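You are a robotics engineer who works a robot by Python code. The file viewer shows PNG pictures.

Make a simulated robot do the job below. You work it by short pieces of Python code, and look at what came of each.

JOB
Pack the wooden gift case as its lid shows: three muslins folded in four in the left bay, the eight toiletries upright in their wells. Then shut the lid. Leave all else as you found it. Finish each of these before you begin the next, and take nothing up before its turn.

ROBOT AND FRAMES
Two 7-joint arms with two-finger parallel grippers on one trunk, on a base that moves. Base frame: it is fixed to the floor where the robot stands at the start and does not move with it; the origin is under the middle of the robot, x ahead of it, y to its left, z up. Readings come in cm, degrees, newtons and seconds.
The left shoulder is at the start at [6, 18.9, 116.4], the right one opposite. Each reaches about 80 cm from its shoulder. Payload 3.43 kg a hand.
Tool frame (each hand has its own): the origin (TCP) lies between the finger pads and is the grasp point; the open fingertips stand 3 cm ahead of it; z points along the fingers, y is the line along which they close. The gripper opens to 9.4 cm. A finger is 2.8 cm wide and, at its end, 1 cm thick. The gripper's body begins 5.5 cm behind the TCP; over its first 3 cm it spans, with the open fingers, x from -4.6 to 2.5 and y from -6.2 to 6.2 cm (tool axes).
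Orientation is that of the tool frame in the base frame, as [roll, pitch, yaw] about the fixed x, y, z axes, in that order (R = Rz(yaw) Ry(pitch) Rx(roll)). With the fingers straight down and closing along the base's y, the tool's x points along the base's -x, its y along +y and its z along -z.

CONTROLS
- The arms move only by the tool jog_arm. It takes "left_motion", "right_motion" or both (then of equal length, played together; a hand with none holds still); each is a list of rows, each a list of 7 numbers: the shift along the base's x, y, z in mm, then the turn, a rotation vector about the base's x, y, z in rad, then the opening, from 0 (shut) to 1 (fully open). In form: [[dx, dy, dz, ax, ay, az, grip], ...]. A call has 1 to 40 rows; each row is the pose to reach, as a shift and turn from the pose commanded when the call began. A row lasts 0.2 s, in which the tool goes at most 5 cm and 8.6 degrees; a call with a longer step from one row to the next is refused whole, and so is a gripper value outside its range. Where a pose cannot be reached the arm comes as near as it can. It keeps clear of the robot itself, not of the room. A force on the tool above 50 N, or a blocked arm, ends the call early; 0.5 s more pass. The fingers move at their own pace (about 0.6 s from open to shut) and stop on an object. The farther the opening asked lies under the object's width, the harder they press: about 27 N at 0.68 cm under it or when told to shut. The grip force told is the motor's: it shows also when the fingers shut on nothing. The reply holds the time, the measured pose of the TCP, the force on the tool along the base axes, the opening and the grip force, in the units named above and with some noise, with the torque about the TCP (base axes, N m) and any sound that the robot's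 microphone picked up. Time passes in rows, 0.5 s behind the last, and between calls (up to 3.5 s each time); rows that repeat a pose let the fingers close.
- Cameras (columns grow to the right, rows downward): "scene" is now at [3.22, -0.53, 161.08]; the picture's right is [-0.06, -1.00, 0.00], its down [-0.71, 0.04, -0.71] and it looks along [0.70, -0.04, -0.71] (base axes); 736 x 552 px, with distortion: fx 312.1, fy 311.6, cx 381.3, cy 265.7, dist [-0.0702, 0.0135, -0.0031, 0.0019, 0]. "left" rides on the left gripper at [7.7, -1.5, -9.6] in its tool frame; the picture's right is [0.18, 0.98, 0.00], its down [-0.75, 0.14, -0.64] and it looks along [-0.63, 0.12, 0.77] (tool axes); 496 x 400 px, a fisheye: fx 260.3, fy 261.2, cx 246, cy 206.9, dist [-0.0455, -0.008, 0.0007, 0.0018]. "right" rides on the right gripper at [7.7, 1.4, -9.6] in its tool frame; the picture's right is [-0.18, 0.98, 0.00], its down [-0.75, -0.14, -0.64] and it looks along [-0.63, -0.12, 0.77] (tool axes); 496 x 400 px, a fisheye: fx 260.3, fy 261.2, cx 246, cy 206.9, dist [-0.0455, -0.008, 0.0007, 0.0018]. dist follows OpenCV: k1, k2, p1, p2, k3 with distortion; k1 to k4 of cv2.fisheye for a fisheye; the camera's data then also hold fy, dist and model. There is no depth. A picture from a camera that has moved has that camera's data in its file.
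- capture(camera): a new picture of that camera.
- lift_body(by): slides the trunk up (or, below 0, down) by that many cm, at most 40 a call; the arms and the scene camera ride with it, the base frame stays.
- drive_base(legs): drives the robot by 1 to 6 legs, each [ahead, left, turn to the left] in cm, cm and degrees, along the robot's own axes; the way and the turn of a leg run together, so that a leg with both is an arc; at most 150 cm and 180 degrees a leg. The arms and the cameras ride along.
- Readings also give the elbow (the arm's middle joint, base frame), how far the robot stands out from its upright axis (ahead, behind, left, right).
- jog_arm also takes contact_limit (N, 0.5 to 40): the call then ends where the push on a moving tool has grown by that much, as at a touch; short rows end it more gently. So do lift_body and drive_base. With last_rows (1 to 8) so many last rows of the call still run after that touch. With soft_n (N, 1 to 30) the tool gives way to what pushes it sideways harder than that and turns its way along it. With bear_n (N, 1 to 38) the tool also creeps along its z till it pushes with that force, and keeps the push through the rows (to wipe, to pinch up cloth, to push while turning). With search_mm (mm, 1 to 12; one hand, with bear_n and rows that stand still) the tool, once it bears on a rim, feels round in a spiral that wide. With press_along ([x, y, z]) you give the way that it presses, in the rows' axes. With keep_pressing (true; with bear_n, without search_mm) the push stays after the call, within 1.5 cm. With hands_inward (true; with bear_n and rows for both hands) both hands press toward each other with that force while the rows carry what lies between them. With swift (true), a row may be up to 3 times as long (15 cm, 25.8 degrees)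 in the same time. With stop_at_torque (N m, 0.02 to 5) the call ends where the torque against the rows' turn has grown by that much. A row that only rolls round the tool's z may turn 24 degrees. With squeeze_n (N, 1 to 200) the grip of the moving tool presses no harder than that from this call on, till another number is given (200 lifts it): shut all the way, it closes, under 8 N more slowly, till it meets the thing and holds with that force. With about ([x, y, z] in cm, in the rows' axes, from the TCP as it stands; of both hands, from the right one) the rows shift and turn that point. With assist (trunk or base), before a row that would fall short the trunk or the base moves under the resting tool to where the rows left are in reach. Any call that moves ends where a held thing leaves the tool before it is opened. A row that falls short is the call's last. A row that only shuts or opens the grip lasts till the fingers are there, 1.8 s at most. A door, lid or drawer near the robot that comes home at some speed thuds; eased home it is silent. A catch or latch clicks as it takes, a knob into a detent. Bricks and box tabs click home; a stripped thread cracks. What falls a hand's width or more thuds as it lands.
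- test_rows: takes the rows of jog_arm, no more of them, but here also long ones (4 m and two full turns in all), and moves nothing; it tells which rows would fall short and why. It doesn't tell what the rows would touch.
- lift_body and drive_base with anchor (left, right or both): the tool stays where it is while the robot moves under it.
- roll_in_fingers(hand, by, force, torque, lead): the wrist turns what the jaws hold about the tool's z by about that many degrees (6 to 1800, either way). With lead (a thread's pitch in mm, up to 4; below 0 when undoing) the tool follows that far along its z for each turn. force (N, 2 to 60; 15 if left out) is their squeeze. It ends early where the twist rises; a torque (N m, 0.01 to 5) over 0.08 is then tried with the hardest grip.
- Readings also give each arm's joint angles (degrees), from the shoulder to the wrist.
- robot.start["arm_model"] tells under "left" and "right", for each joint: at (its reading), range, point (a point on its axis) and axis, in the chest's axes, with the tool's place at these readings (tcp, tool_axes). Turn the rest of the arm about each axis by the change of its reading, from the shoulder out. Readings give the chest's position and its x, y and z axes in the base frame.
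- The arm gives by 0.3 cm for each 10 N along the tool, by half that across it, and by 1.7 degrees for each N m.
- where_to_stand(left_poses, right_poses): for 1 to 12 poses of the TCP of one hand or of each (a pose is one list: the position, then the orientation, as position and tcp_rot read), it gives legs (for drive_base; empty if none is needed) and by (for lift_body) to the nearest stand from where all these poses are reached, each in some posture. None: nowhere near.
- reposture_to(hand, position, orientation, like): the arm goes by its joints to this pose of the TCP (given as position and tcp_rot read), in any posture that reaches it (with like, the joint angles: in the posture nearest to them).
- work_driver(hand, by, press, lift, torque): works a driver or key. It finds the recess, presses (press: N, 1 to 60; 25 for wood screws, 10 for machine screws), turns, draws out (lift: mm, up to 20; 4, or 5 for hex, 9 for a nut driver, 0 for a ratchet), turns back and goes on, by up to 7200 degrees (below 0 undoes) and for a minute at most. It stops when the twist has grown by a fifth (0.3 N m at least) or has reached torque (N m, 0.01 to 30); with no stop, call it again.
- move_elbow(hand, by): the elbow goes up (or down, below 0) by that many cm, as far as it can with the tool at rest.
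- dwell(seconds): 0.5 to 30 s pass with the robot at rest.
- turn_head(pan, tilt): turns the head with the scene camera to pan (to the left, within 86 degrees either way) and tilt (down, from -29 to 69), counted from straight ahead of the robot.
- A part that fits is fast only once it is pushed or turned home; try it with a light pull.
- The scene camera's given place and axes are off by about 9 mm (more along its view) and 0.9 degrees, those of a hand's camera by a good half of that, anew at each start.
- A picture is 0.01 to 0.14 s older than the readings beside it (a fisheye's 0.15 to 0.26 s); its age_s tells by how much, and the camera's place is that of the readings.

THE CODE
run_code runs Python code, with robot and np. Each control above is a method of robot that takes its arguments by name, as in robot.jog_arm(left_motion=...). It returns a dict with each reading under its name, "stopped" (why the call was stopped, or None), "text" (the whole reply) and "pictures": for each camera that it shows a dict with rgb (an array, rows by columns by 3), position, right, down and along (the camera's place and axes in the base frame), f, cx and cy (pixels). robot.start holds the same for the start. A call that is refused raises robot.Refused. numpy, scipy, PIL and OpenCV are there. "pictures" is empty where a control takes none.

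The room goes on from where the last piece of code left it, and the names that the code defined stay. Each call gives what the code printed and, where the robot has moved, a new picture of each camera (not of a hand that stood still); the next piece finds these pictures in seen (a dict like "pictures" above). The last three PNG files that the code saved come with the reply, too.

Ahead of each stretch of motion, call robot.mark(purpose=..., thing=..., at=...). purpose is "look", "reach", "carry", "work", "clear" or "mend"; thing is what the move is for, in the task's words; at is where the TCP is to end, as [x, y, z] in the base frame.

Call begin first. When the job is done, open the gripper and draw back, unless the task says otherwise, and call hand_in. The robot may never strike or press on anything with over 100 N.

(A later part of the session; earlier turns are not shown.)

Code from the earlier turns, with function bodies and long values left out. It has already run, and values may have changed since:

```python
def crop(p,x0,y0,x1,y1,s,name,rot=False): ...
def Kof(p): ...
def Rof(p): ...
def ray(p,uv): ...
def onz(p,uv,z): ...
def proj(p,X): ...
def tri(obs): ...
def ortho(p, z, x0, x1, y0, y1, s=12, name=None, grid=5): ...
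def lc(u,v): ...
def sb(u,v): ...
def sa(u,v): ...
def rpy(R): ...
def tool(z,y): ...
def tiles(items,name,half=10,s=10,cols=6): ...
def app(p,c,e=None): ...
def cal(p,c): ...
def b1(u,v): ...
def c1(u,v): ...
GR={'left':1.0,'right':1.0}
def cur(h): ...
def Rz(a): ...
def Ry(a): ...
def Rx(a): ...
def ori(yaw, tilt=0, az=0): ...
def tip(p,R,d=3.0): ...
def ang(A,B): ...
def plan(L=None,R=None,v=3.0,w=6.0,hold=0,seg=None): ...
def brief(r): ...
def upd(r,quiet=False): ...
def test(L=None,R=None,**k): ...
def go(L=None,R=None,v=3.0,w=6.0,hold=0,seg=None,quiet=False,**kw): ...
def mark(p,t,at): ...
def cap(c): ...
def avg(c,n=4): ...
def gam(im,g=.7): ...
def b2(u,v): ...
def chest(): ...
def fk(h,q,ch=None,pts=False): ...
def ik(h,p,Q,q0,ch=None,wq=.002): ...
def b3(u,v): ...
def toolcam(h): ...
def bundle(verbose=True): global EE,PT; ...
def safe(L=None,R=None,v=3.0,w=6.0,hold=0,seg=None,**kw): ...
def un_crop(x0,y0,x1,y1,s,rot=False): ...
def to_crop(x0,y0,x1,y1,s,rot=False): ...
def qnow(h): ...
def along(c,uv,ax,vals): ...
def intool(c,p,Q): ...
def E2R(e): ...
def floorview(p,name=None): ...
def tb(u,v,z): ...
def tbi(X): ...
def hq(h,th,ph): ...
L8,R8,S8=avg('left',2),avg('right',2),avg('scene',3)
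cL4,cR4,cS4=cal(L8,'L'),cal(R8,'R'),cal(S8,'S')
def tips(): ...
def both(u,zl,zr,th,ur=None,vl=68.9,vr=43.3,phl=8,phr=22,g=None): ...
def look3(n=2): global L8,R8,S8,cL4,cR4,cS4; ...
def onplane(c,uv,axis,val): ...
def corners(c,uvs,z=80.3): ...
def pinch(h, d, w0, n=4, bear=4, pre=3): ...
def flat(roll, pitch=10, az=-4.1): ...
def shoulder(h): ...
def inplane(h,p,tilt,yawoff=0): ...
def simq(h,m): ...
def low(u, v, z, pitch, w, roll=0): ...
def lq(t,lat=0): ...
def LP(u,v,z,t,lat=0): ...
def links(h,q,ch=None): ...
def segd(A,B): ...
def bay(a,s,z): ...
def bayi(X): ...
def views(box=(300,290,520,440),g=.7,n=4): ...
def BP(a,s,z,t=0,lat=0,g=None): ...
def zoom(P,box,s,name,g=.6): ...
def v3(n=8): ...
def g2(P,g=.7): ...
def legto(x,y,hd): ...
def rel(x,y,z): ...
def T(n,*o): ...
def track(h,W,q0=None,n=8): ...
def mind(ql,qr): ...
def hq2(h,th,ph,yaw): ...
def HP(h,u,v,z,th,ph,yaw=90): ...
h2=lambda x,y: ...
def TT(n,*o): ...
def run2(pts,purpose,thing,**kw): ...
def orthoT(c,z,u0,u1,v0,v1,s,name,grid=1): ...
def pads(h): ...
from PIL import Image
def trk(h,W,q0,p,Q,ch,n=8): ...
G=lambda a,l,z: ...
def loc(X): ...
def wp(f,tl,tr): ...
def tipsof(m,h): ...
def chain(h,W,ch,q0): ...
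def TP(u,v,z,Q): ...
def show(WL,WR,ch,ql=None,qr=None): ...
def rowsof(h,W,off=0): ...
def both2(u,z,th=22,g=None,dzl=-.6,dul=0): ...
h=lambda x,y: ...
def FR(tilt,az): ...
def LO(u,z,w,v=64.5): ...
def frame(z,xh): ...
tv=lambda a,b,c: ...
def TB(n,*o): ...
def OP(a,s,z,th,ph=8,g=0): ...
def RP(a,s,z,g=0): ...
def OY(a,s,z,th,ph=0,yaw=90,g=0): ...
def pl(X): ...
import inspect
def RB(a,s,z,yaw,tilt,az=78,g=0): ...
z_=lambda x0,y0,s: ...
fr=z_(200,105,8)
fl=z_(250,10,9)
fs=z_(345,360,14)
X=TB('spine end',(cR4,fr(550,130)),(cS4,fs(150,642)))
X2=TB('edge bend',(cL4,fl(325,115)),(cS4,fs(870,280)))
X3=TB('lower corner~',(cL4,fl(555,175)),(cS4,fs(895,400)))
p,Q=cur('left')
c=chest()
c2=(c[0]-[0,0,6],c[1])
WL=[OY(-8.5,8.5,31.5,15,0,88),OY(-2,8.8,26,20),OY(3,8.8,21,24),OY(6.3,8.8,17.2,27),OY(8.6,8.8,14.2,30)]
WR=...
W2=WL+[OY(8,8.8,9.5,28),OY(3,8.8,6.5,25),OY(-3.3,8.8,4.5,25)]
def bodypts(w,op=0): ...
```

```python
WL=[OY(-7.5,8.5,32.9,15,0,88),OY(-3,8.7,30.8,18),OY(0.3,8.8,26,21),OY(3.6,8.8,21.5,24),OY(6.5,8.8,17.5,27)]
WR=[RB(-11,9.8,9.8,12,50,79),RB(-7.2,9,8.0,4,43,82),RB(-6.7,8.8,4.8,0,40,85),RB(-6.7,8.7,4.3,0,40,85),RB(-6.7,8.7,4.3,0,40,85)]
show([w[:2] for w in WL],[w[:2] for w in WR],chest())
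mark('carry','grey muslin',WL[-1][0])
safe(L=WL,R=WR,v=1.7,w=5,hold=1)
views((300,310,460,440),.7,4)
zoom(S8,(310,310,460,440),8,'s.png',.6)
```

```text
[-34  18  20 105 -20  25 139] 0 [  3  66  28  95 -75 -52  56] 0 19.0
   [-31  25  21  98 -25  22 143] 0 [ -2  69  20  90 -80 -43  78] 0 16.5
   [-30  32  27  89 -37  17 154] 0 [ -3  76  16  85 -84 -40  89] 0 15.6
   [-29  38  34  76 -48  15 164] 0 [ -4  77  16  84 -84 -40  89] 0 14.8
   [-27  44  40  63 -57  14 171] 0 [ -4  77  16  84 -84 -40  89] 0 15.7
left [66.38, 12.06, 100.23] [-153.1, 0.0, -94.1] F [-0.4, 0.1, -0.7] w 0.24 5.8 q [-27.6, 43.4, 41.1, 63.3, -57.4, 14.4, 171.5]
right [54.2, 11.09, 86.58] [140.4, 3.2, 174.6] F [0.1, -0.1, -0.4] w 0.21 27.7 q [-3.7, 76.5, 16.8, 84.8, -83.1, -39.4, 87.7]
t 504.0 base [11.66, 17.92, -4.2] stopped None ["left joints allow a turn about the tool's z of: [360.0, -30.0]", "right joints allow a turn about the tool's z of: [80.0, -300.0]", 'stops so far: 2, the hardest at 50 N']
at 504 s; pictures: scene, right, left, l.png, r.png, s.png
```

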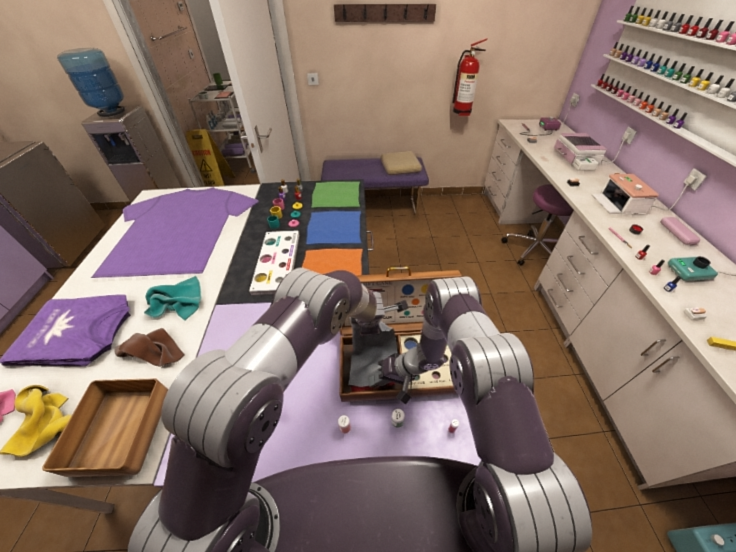

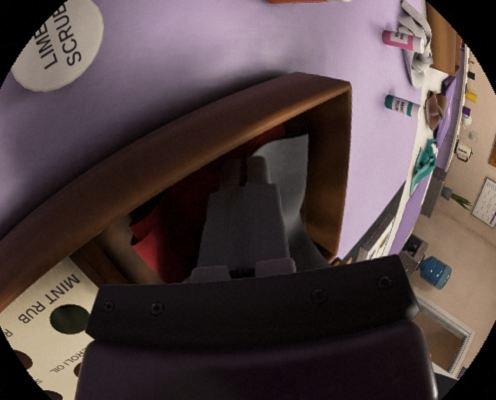

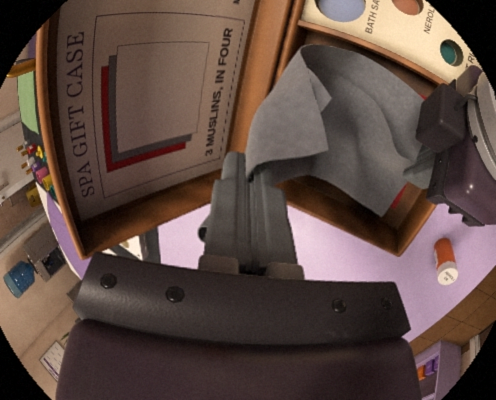

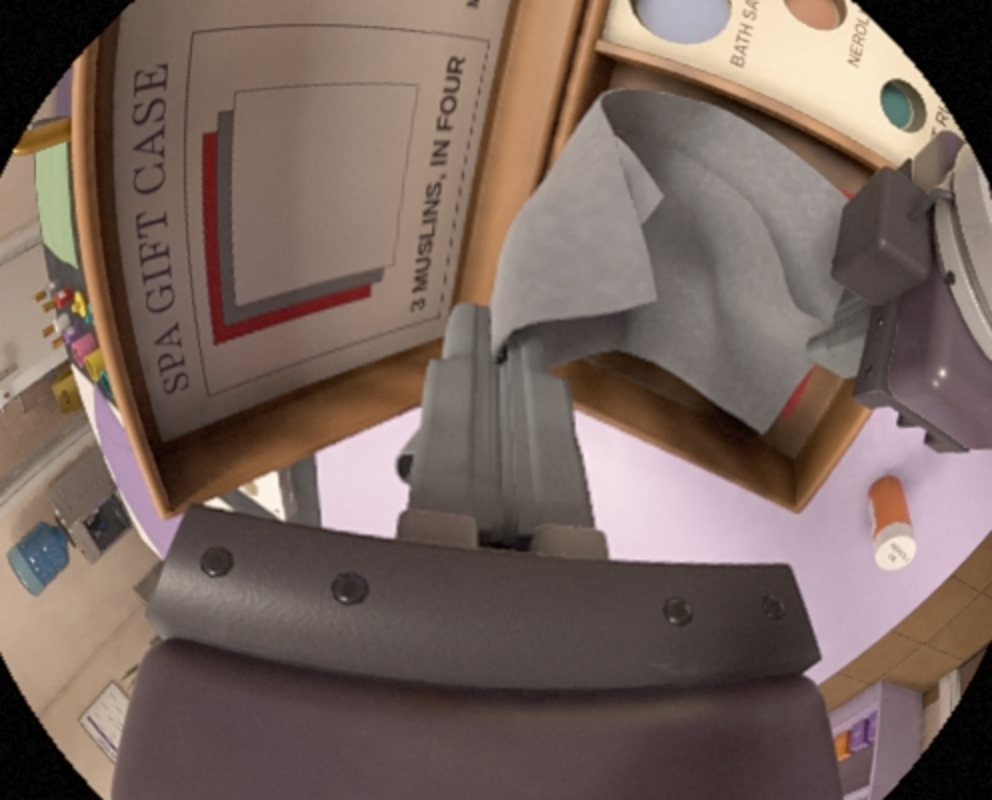

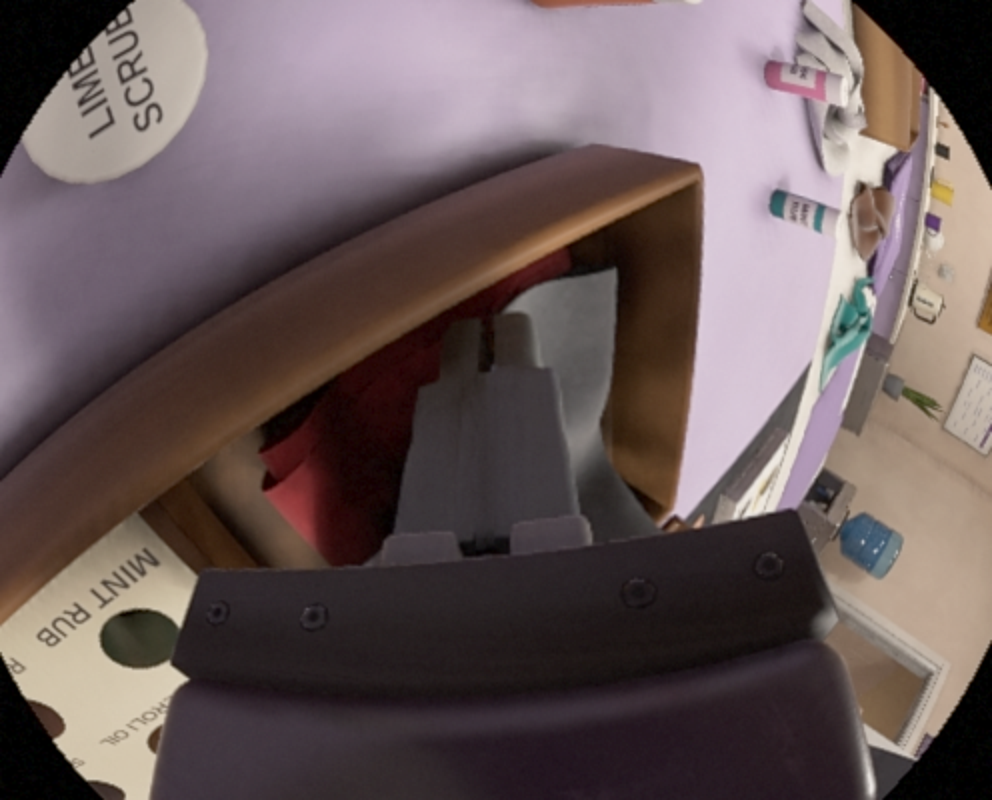

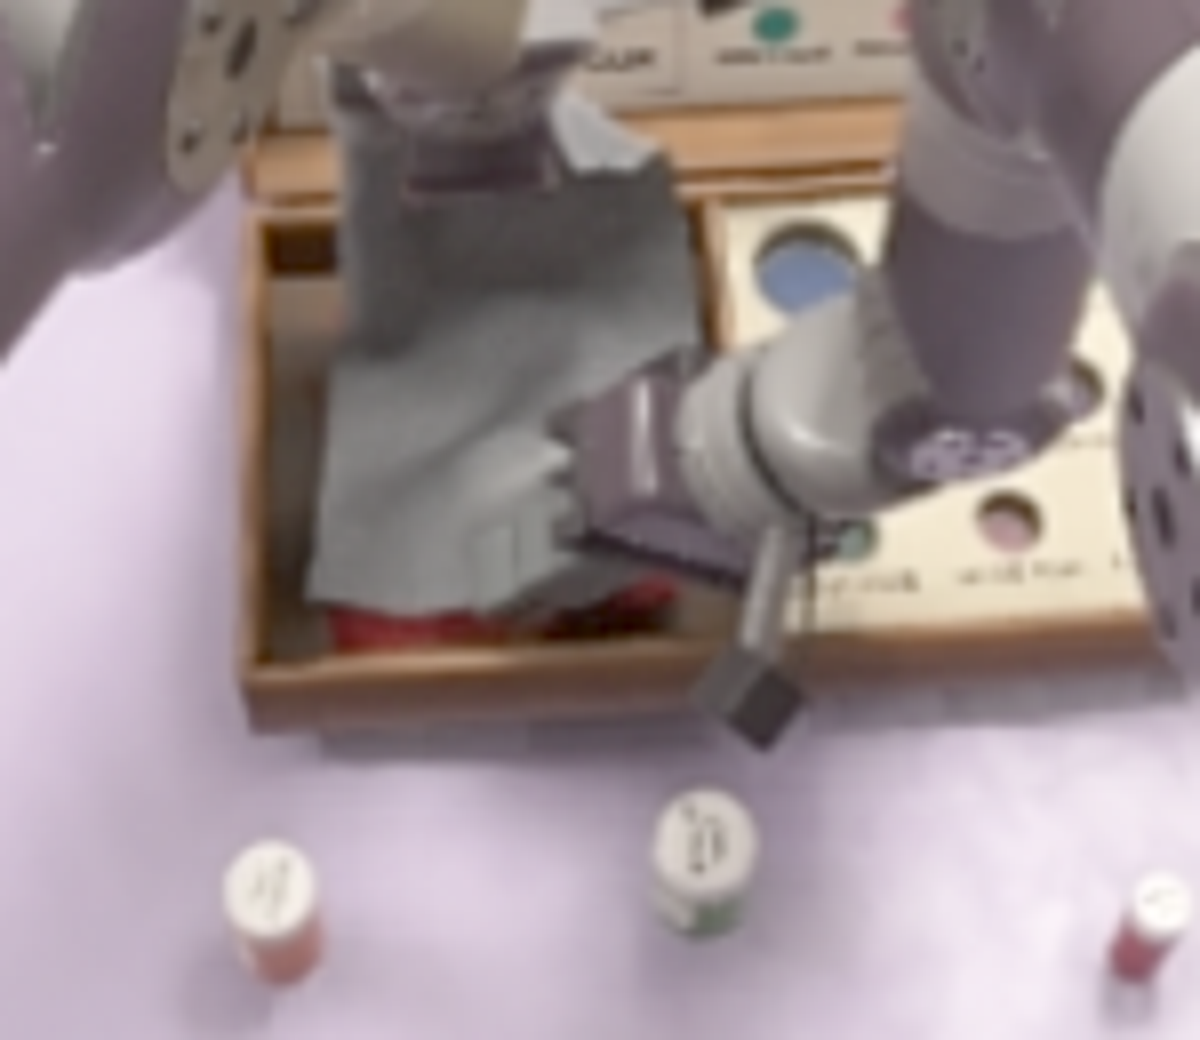

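```python
look3(8)
zoom(R8,(130,110,340,290),5,'r.png',.4)
im=np.clip((L8['rgb'].astype(float)-60)*2.2,0,255).astype(np.uint8)
Image.fromarray(im).crop((280,30,460,230)).resize((900,1000),Image.BICUBIC).save('l.png')
zoom(S8,(340,330,420,405),13,'s.png',.7)
```

```text
at 504 s; pictures: r.png, l.png, s.png
```

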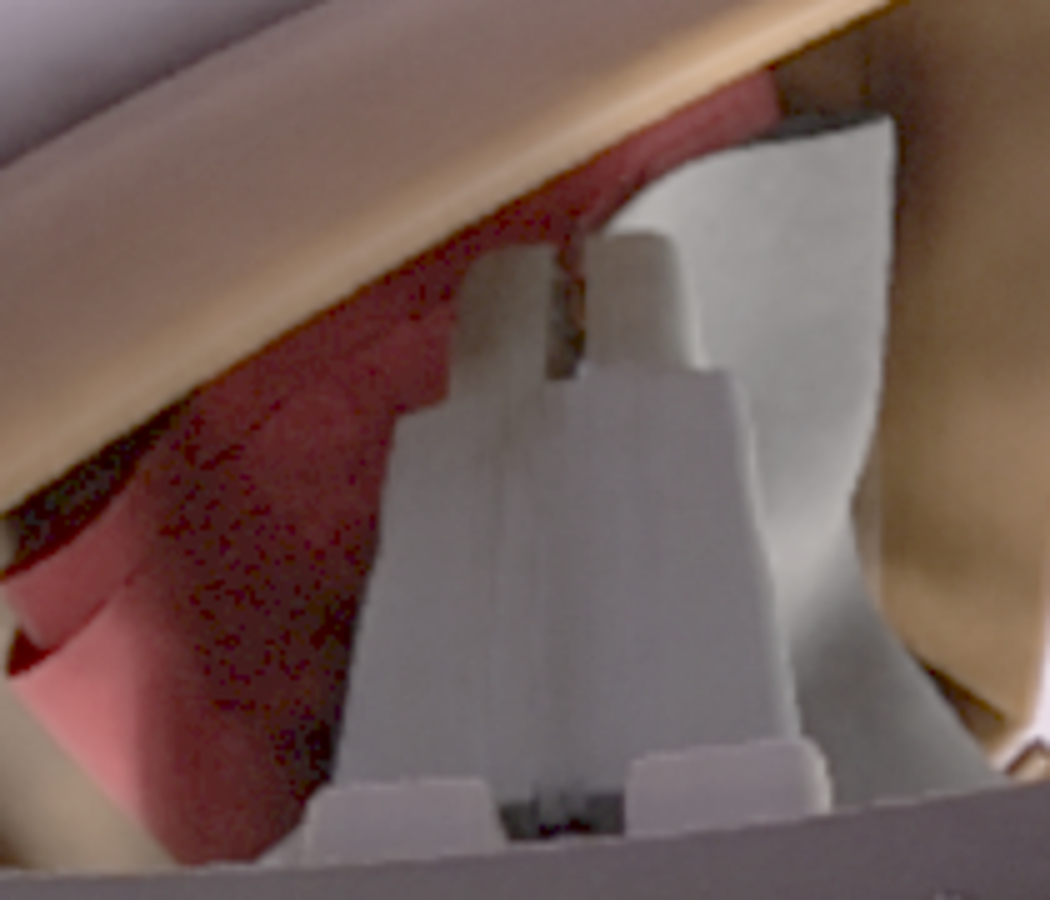

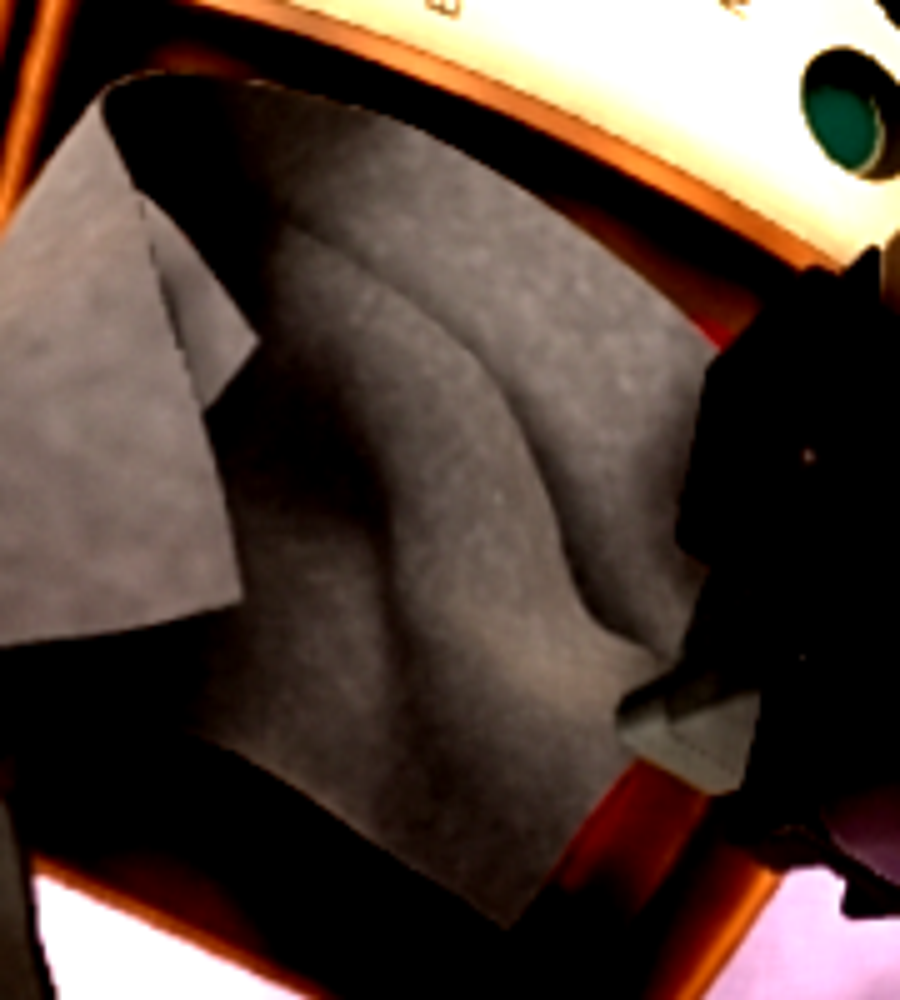

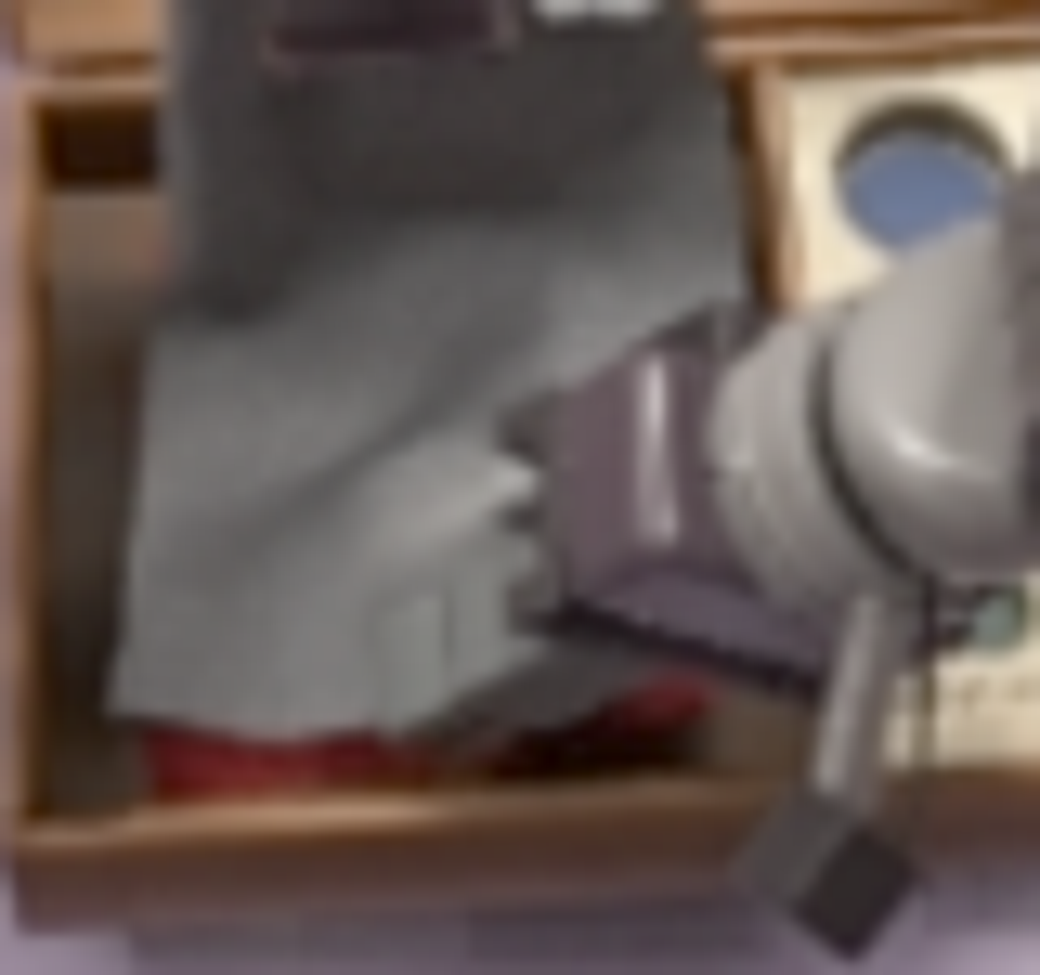

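```python
fr=z_(130,110,5);fl=z_(280,30,5);fs=z_(340,330,13)
X=TB('spine end',(cR4,fr(895,120)),(cS4,fs(110,712)),(cL4,fl(510,927)))
p,Q=cur('right')
mark('mend','grey muslin',p)
r=robot.jog_arm(right_motion=[[0,0,0,0,0,0,.11]]);GR['right']=.11;upd(r)
def lk():
    look3(6)
    zoom(R8,(130,110,340,290),5,'r.png',.4)
    zoom(L8,(280,30,460,230),5,'l.png',.8)
    zoom(S8,(340,330,420,405),13,'s.png',.7)
lk()
```

```text
spine end [-6.   1.5  2.7] 2.8
left [66.38, 12.06, 100.24] [-153.1, 0.0, -94.1] F [-0.4, 0.1, -0.5] w 0.24 5.8 q [-27.6, 43.4, 41.1, 63.3, -57.4, 14.4, 171.5]
right [54.23, 11.11, 86.59] [140.4, 3.2, 174.5] F [0.2, 0.0, -0.5] w 1.02 0.1 q [-3.7, 76.5, 16.8, 84.8, -83.2, -39.5, 87.9]
t 504.6 base [11.66, 17.92, -4.2] stopped None ["right joints allow a turn about the tool's z of: [80.0, -300.0]", 'stops so far: 2, the hardest at 50 N']
at 505 s; pictures: scene, right, r.png, l.png, s.png
```

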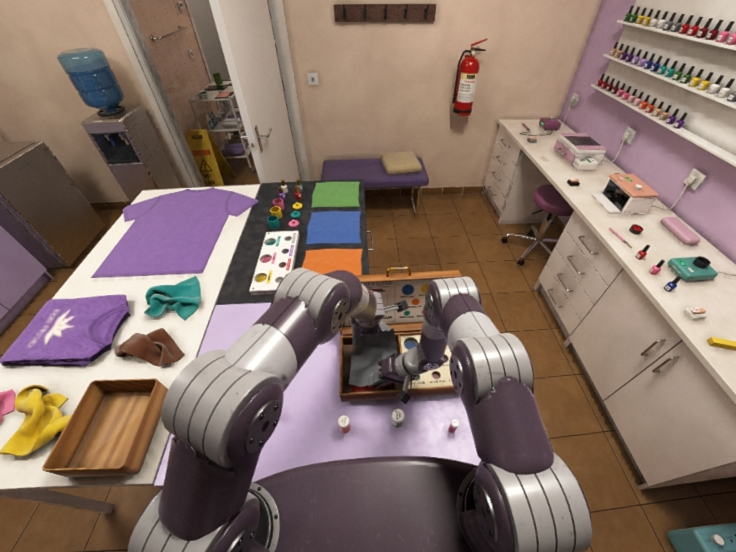

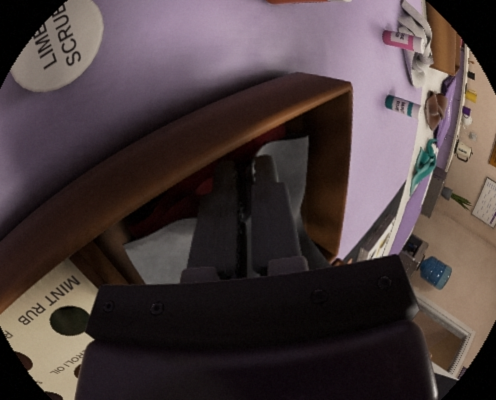

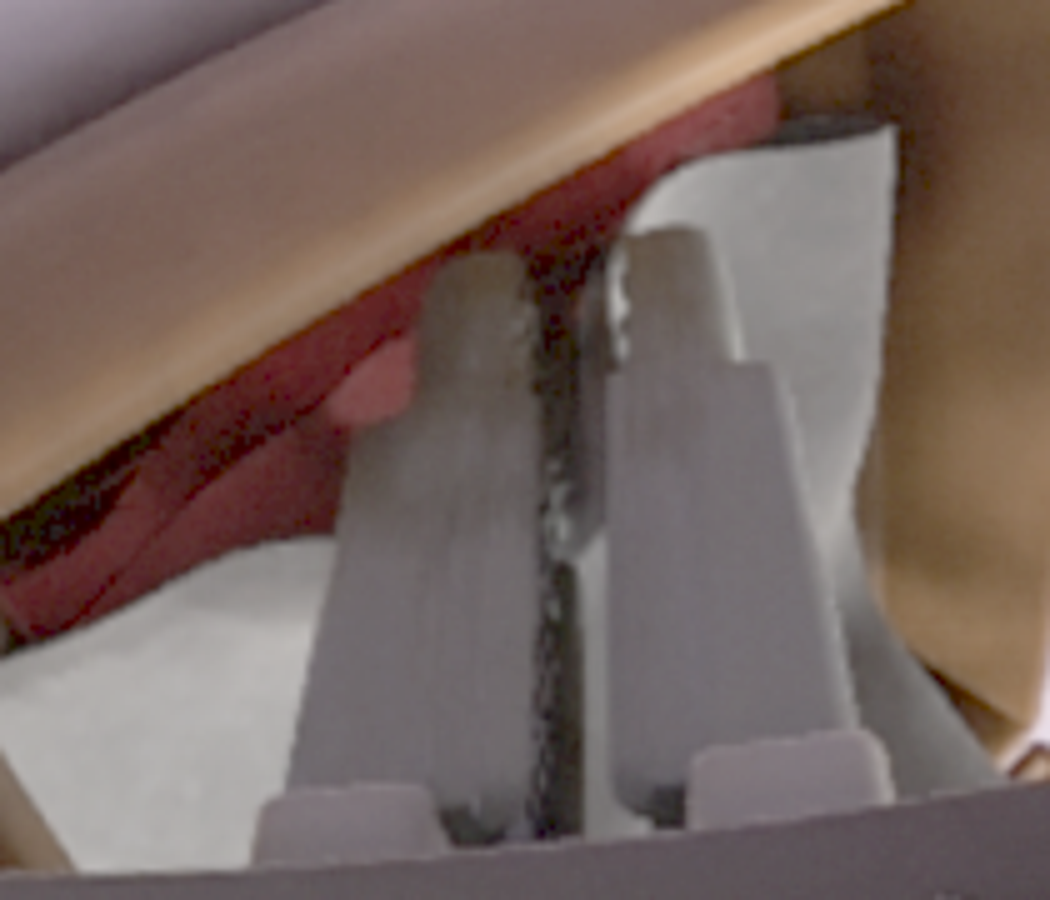

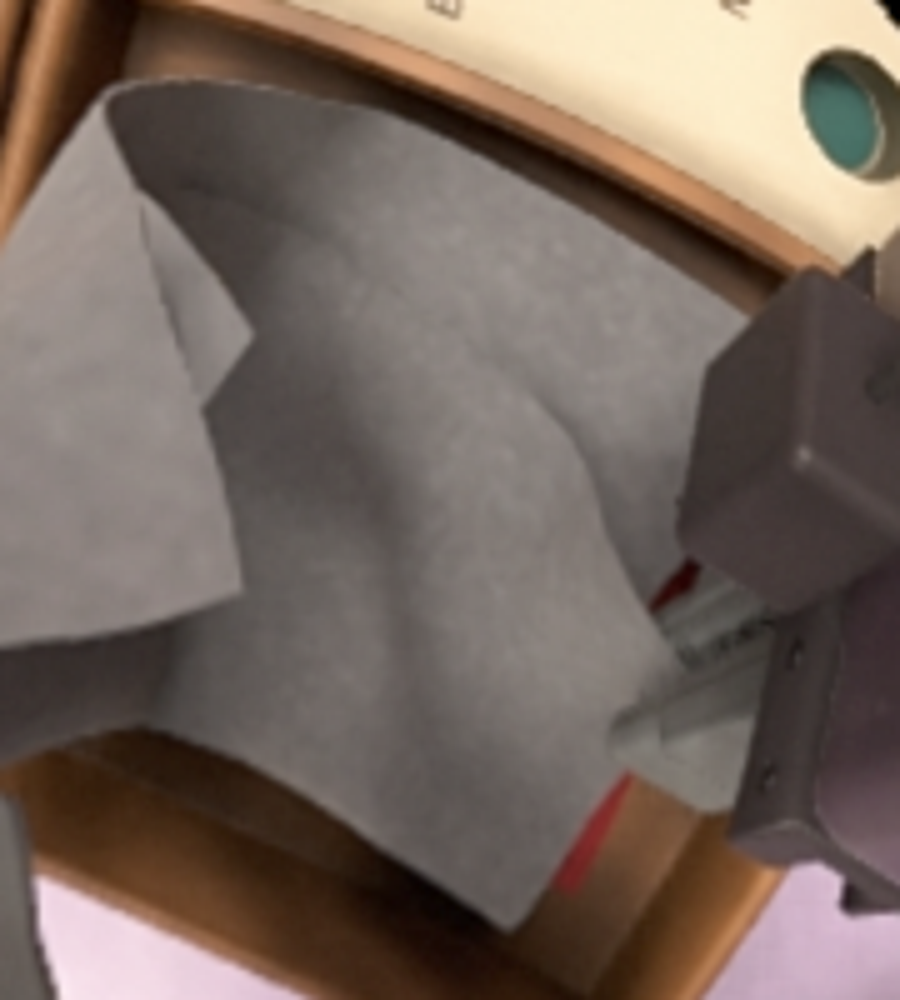

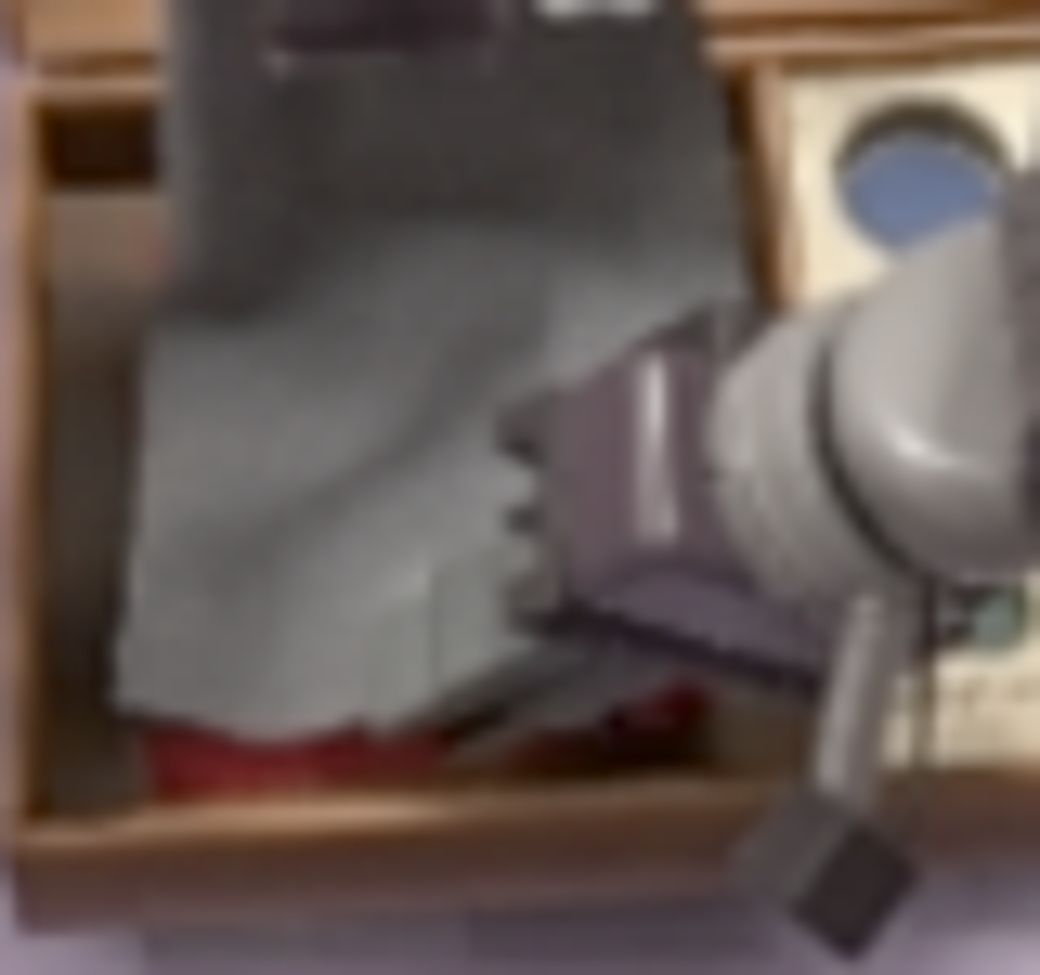

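```python
p,Q=cur('right')
for zz in (1.8,2.4): print('lower corner',bayi(onz(cR4,(123,246),80+zz)))
print('lower hem',bayi(onz(cR4,fr(330,535),82.4)),bayi(onz(cL4,fl(690,562),82.4)))
print('lower edge',[bayi(onz(cL4,fl(*q),82.4)) for q in ((745,315),(560,195),(400,112))])
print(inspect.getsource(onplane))
for y in (0.4,0): 
    print(((onplane(cL4,fl(690,672),p+y*Q[:,1],Q[:,1])-p)@Q).round(1),((onplane(cL4,fl(650,610),p+y*Q[:,1],Q[:,1])-p)@Q).round(1))
for x in (-1.4,0,1.4): print(((onplane(cR4,fr(565,560),p+x*Q[:,0],Q[:,0])-p)@Q).round(1))
r=robot.jog_arm(right_motion=[[0,0,0,0,0,0,0]]);GR['right']=0;upd(r)
lk()
```

```text
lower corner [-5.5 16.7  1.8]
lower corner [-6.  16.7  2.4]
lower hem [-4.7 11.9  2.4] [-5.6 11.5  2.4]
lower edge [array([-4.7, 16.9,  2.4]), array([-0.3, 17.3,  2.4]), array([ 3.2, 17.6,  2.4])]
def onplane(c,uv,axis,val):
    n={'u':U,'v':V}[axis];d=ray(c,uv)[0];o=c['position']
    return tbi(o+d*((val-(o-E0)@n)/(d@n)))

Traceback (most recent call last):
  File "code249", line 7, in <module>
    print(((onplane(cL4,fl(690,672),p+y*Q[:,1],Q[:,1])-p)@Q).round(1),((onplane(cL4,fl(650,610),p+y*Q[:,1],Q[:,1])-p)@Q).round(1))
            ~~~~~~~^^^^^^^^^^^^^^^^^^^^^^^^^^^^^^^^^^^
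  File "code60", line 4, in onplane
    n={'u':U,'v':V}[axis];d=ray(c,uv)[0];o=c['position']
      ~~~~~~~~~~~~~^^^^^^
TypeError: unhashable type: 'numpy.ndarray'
at 505 s; pictures: none, as the robot has not moved
```

```python
def hitp(c,uv,p0,n):
    d=ray(c,uv)[0];o=np.array(c['position']);return o+d*((p0-o)@n)/(d@n)
p,Q=cur('right')
r=robot.jog_arm(right_motion=[[0,0,0,0,0,0,0]]);GR['right']=0;upd(r)
for y in (0.4,0): 
    print(((hitp(cL4,fl(690,672),p+y*Q[:,1],Q[:,1])-p)@Q).round(1),((hitp(cL4,fl(650,610),p+y*Q[:,1],Q[:,1])-p)@Q).round(1))
for x in (-1.4,0,1.4): print(((hitp(cR4,fr(565,560),p+x*Q[:,0],Q[:,0])-p)@Q).round(1))
lk()
```

```text
left [66.38, 12.06, 100.24] [-153.1, 0.0, -94.1] F [-0.3, 0.0, -0.5] w 0.24 5.8 q [-27.6, 43.4, 41.1, 63.3, -57.4, 14.4, 171.5]
right [54.23, 11.06, 86.6] [140.3, 3.1, 174.5] F [0.1, 0.3, -0.5] w 0.18 26.8 q [-3.6, 76.5, 16.7, 84.8, -83.4, -39.5, 88.0]
t 504.9 base [11.66, 17.92, -4.2] stopped None ["right joints allow a turn about the tool's z of: [80.0, -300.0]", 'stops so far: 2, the hardest at 50 N']
[-1.8  0.4 -0.5] [-3.4  0.4 -1.9]
[-1.4  0.   0.4] [-3.1 -0.  -1. ]
[-1.4 -0.5  0.9]
[ 0.  -0.2 -0.7]
[ 1.4  0.  -2.2]
at 505 s; pictures: scene, right, r.png, l.png, s.png
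```

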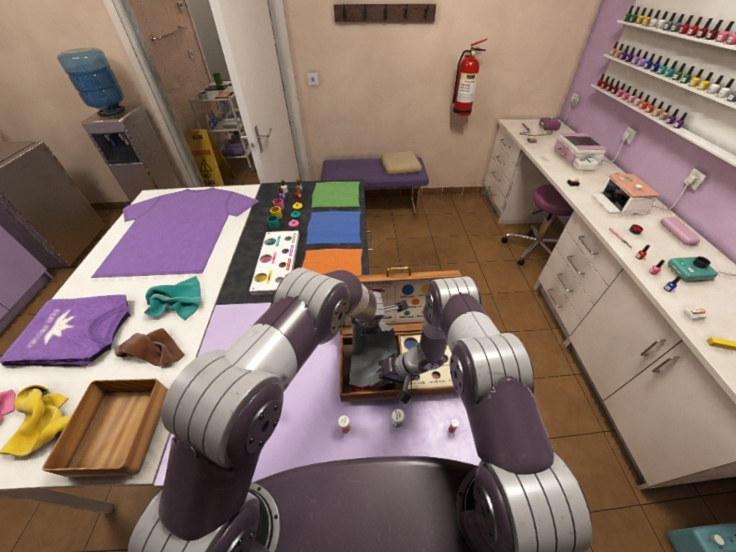

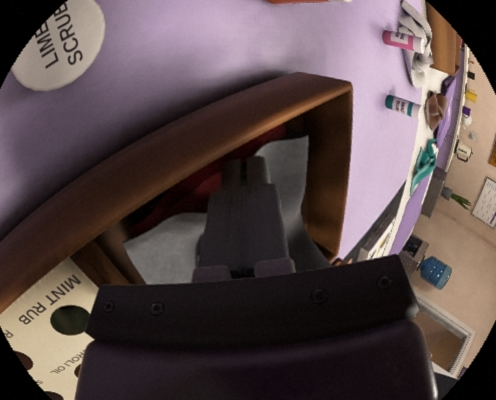

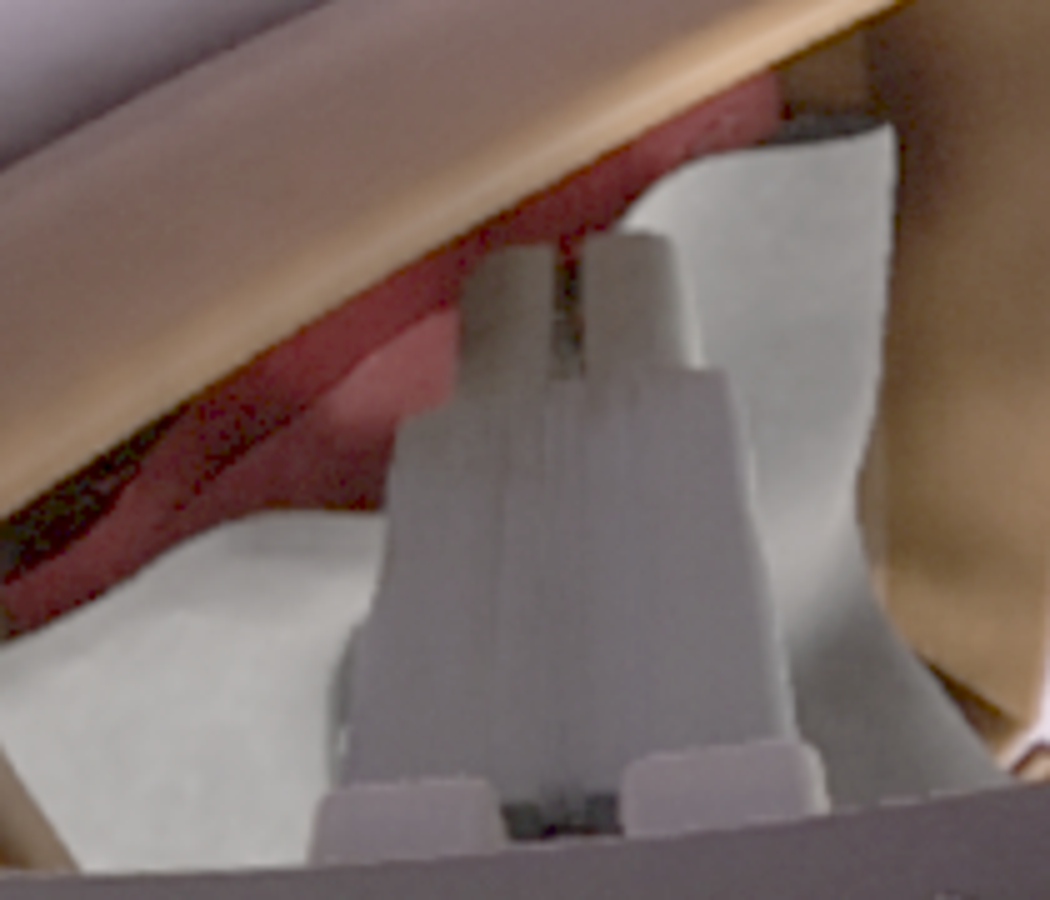

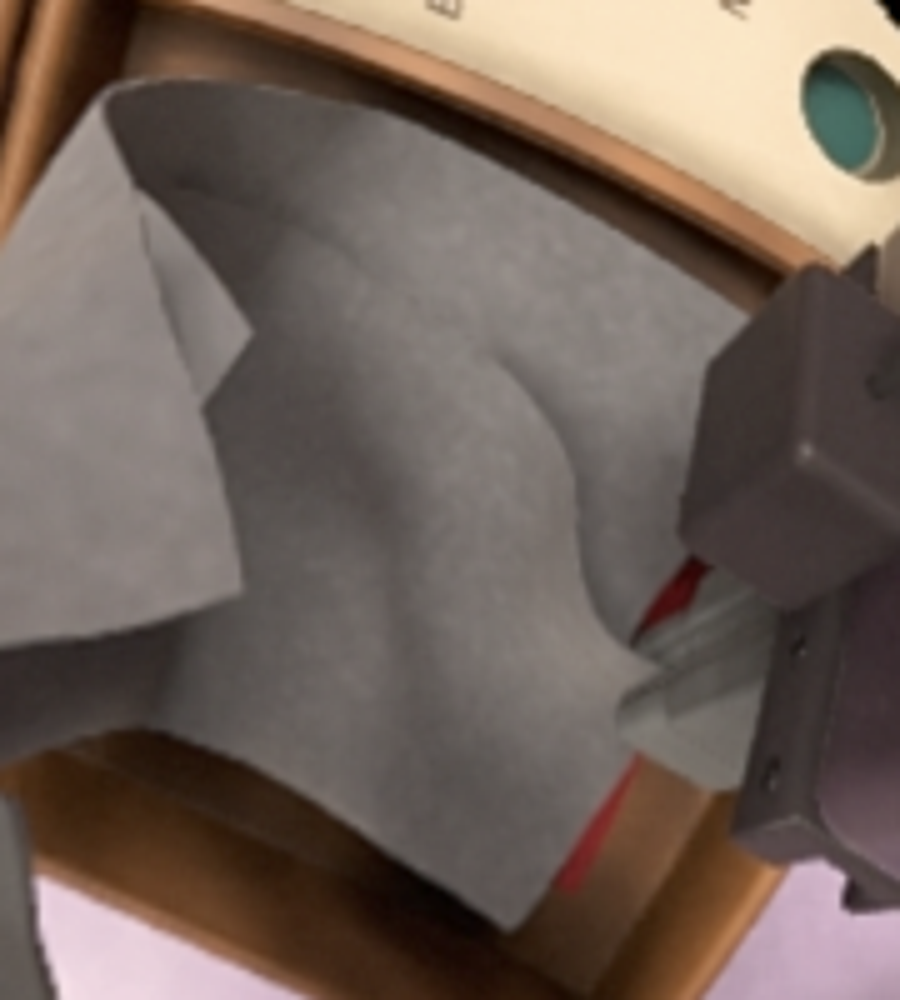

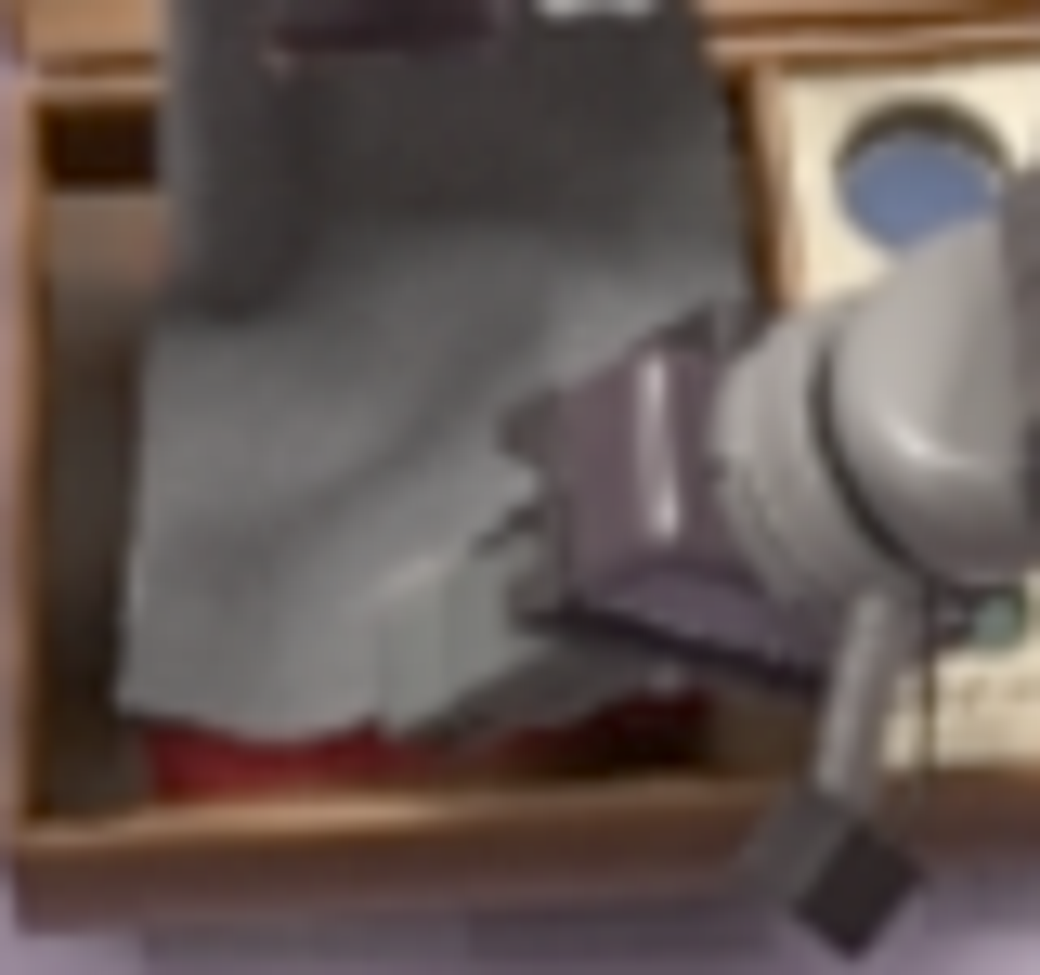

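```python
w=RB(-6.4,13.2,4.3,0,42,87)
mark('work','grey muslin',w[0])
safe(R=[w],v=.8,w=4,hold=1)
lk()
zoom(R8,(90,110,340,300),4,'r.png',.4)
```

```text
left [66.38, 12.03, 100.23] [-153.1, 0.0, -94.1] F [-0.5, 0.1, -0.5] w 0.24 6.0 q [-27.6, 43.4, 41.1, 63.3, -57.4, 14.4, 171.5]
right [54.23, 6.5, 86.51] [138.0, 2.1, 175.1] F [0.1, 0.7, -0.1] w 0.18 27.4 q [4.6, 79.0, 14.4, 83.3, -94.9, -42.2, 91.6]
t 506.7 base [11.66, 17.92, -4.2] stopped None ["right joints allow a turn about the tool's z of: [80.0, -300.0]", 'stops so far: 2, the hardest at 50 N']
at 507 s; pictures: scene, right, l.png, s.png, r.png
```

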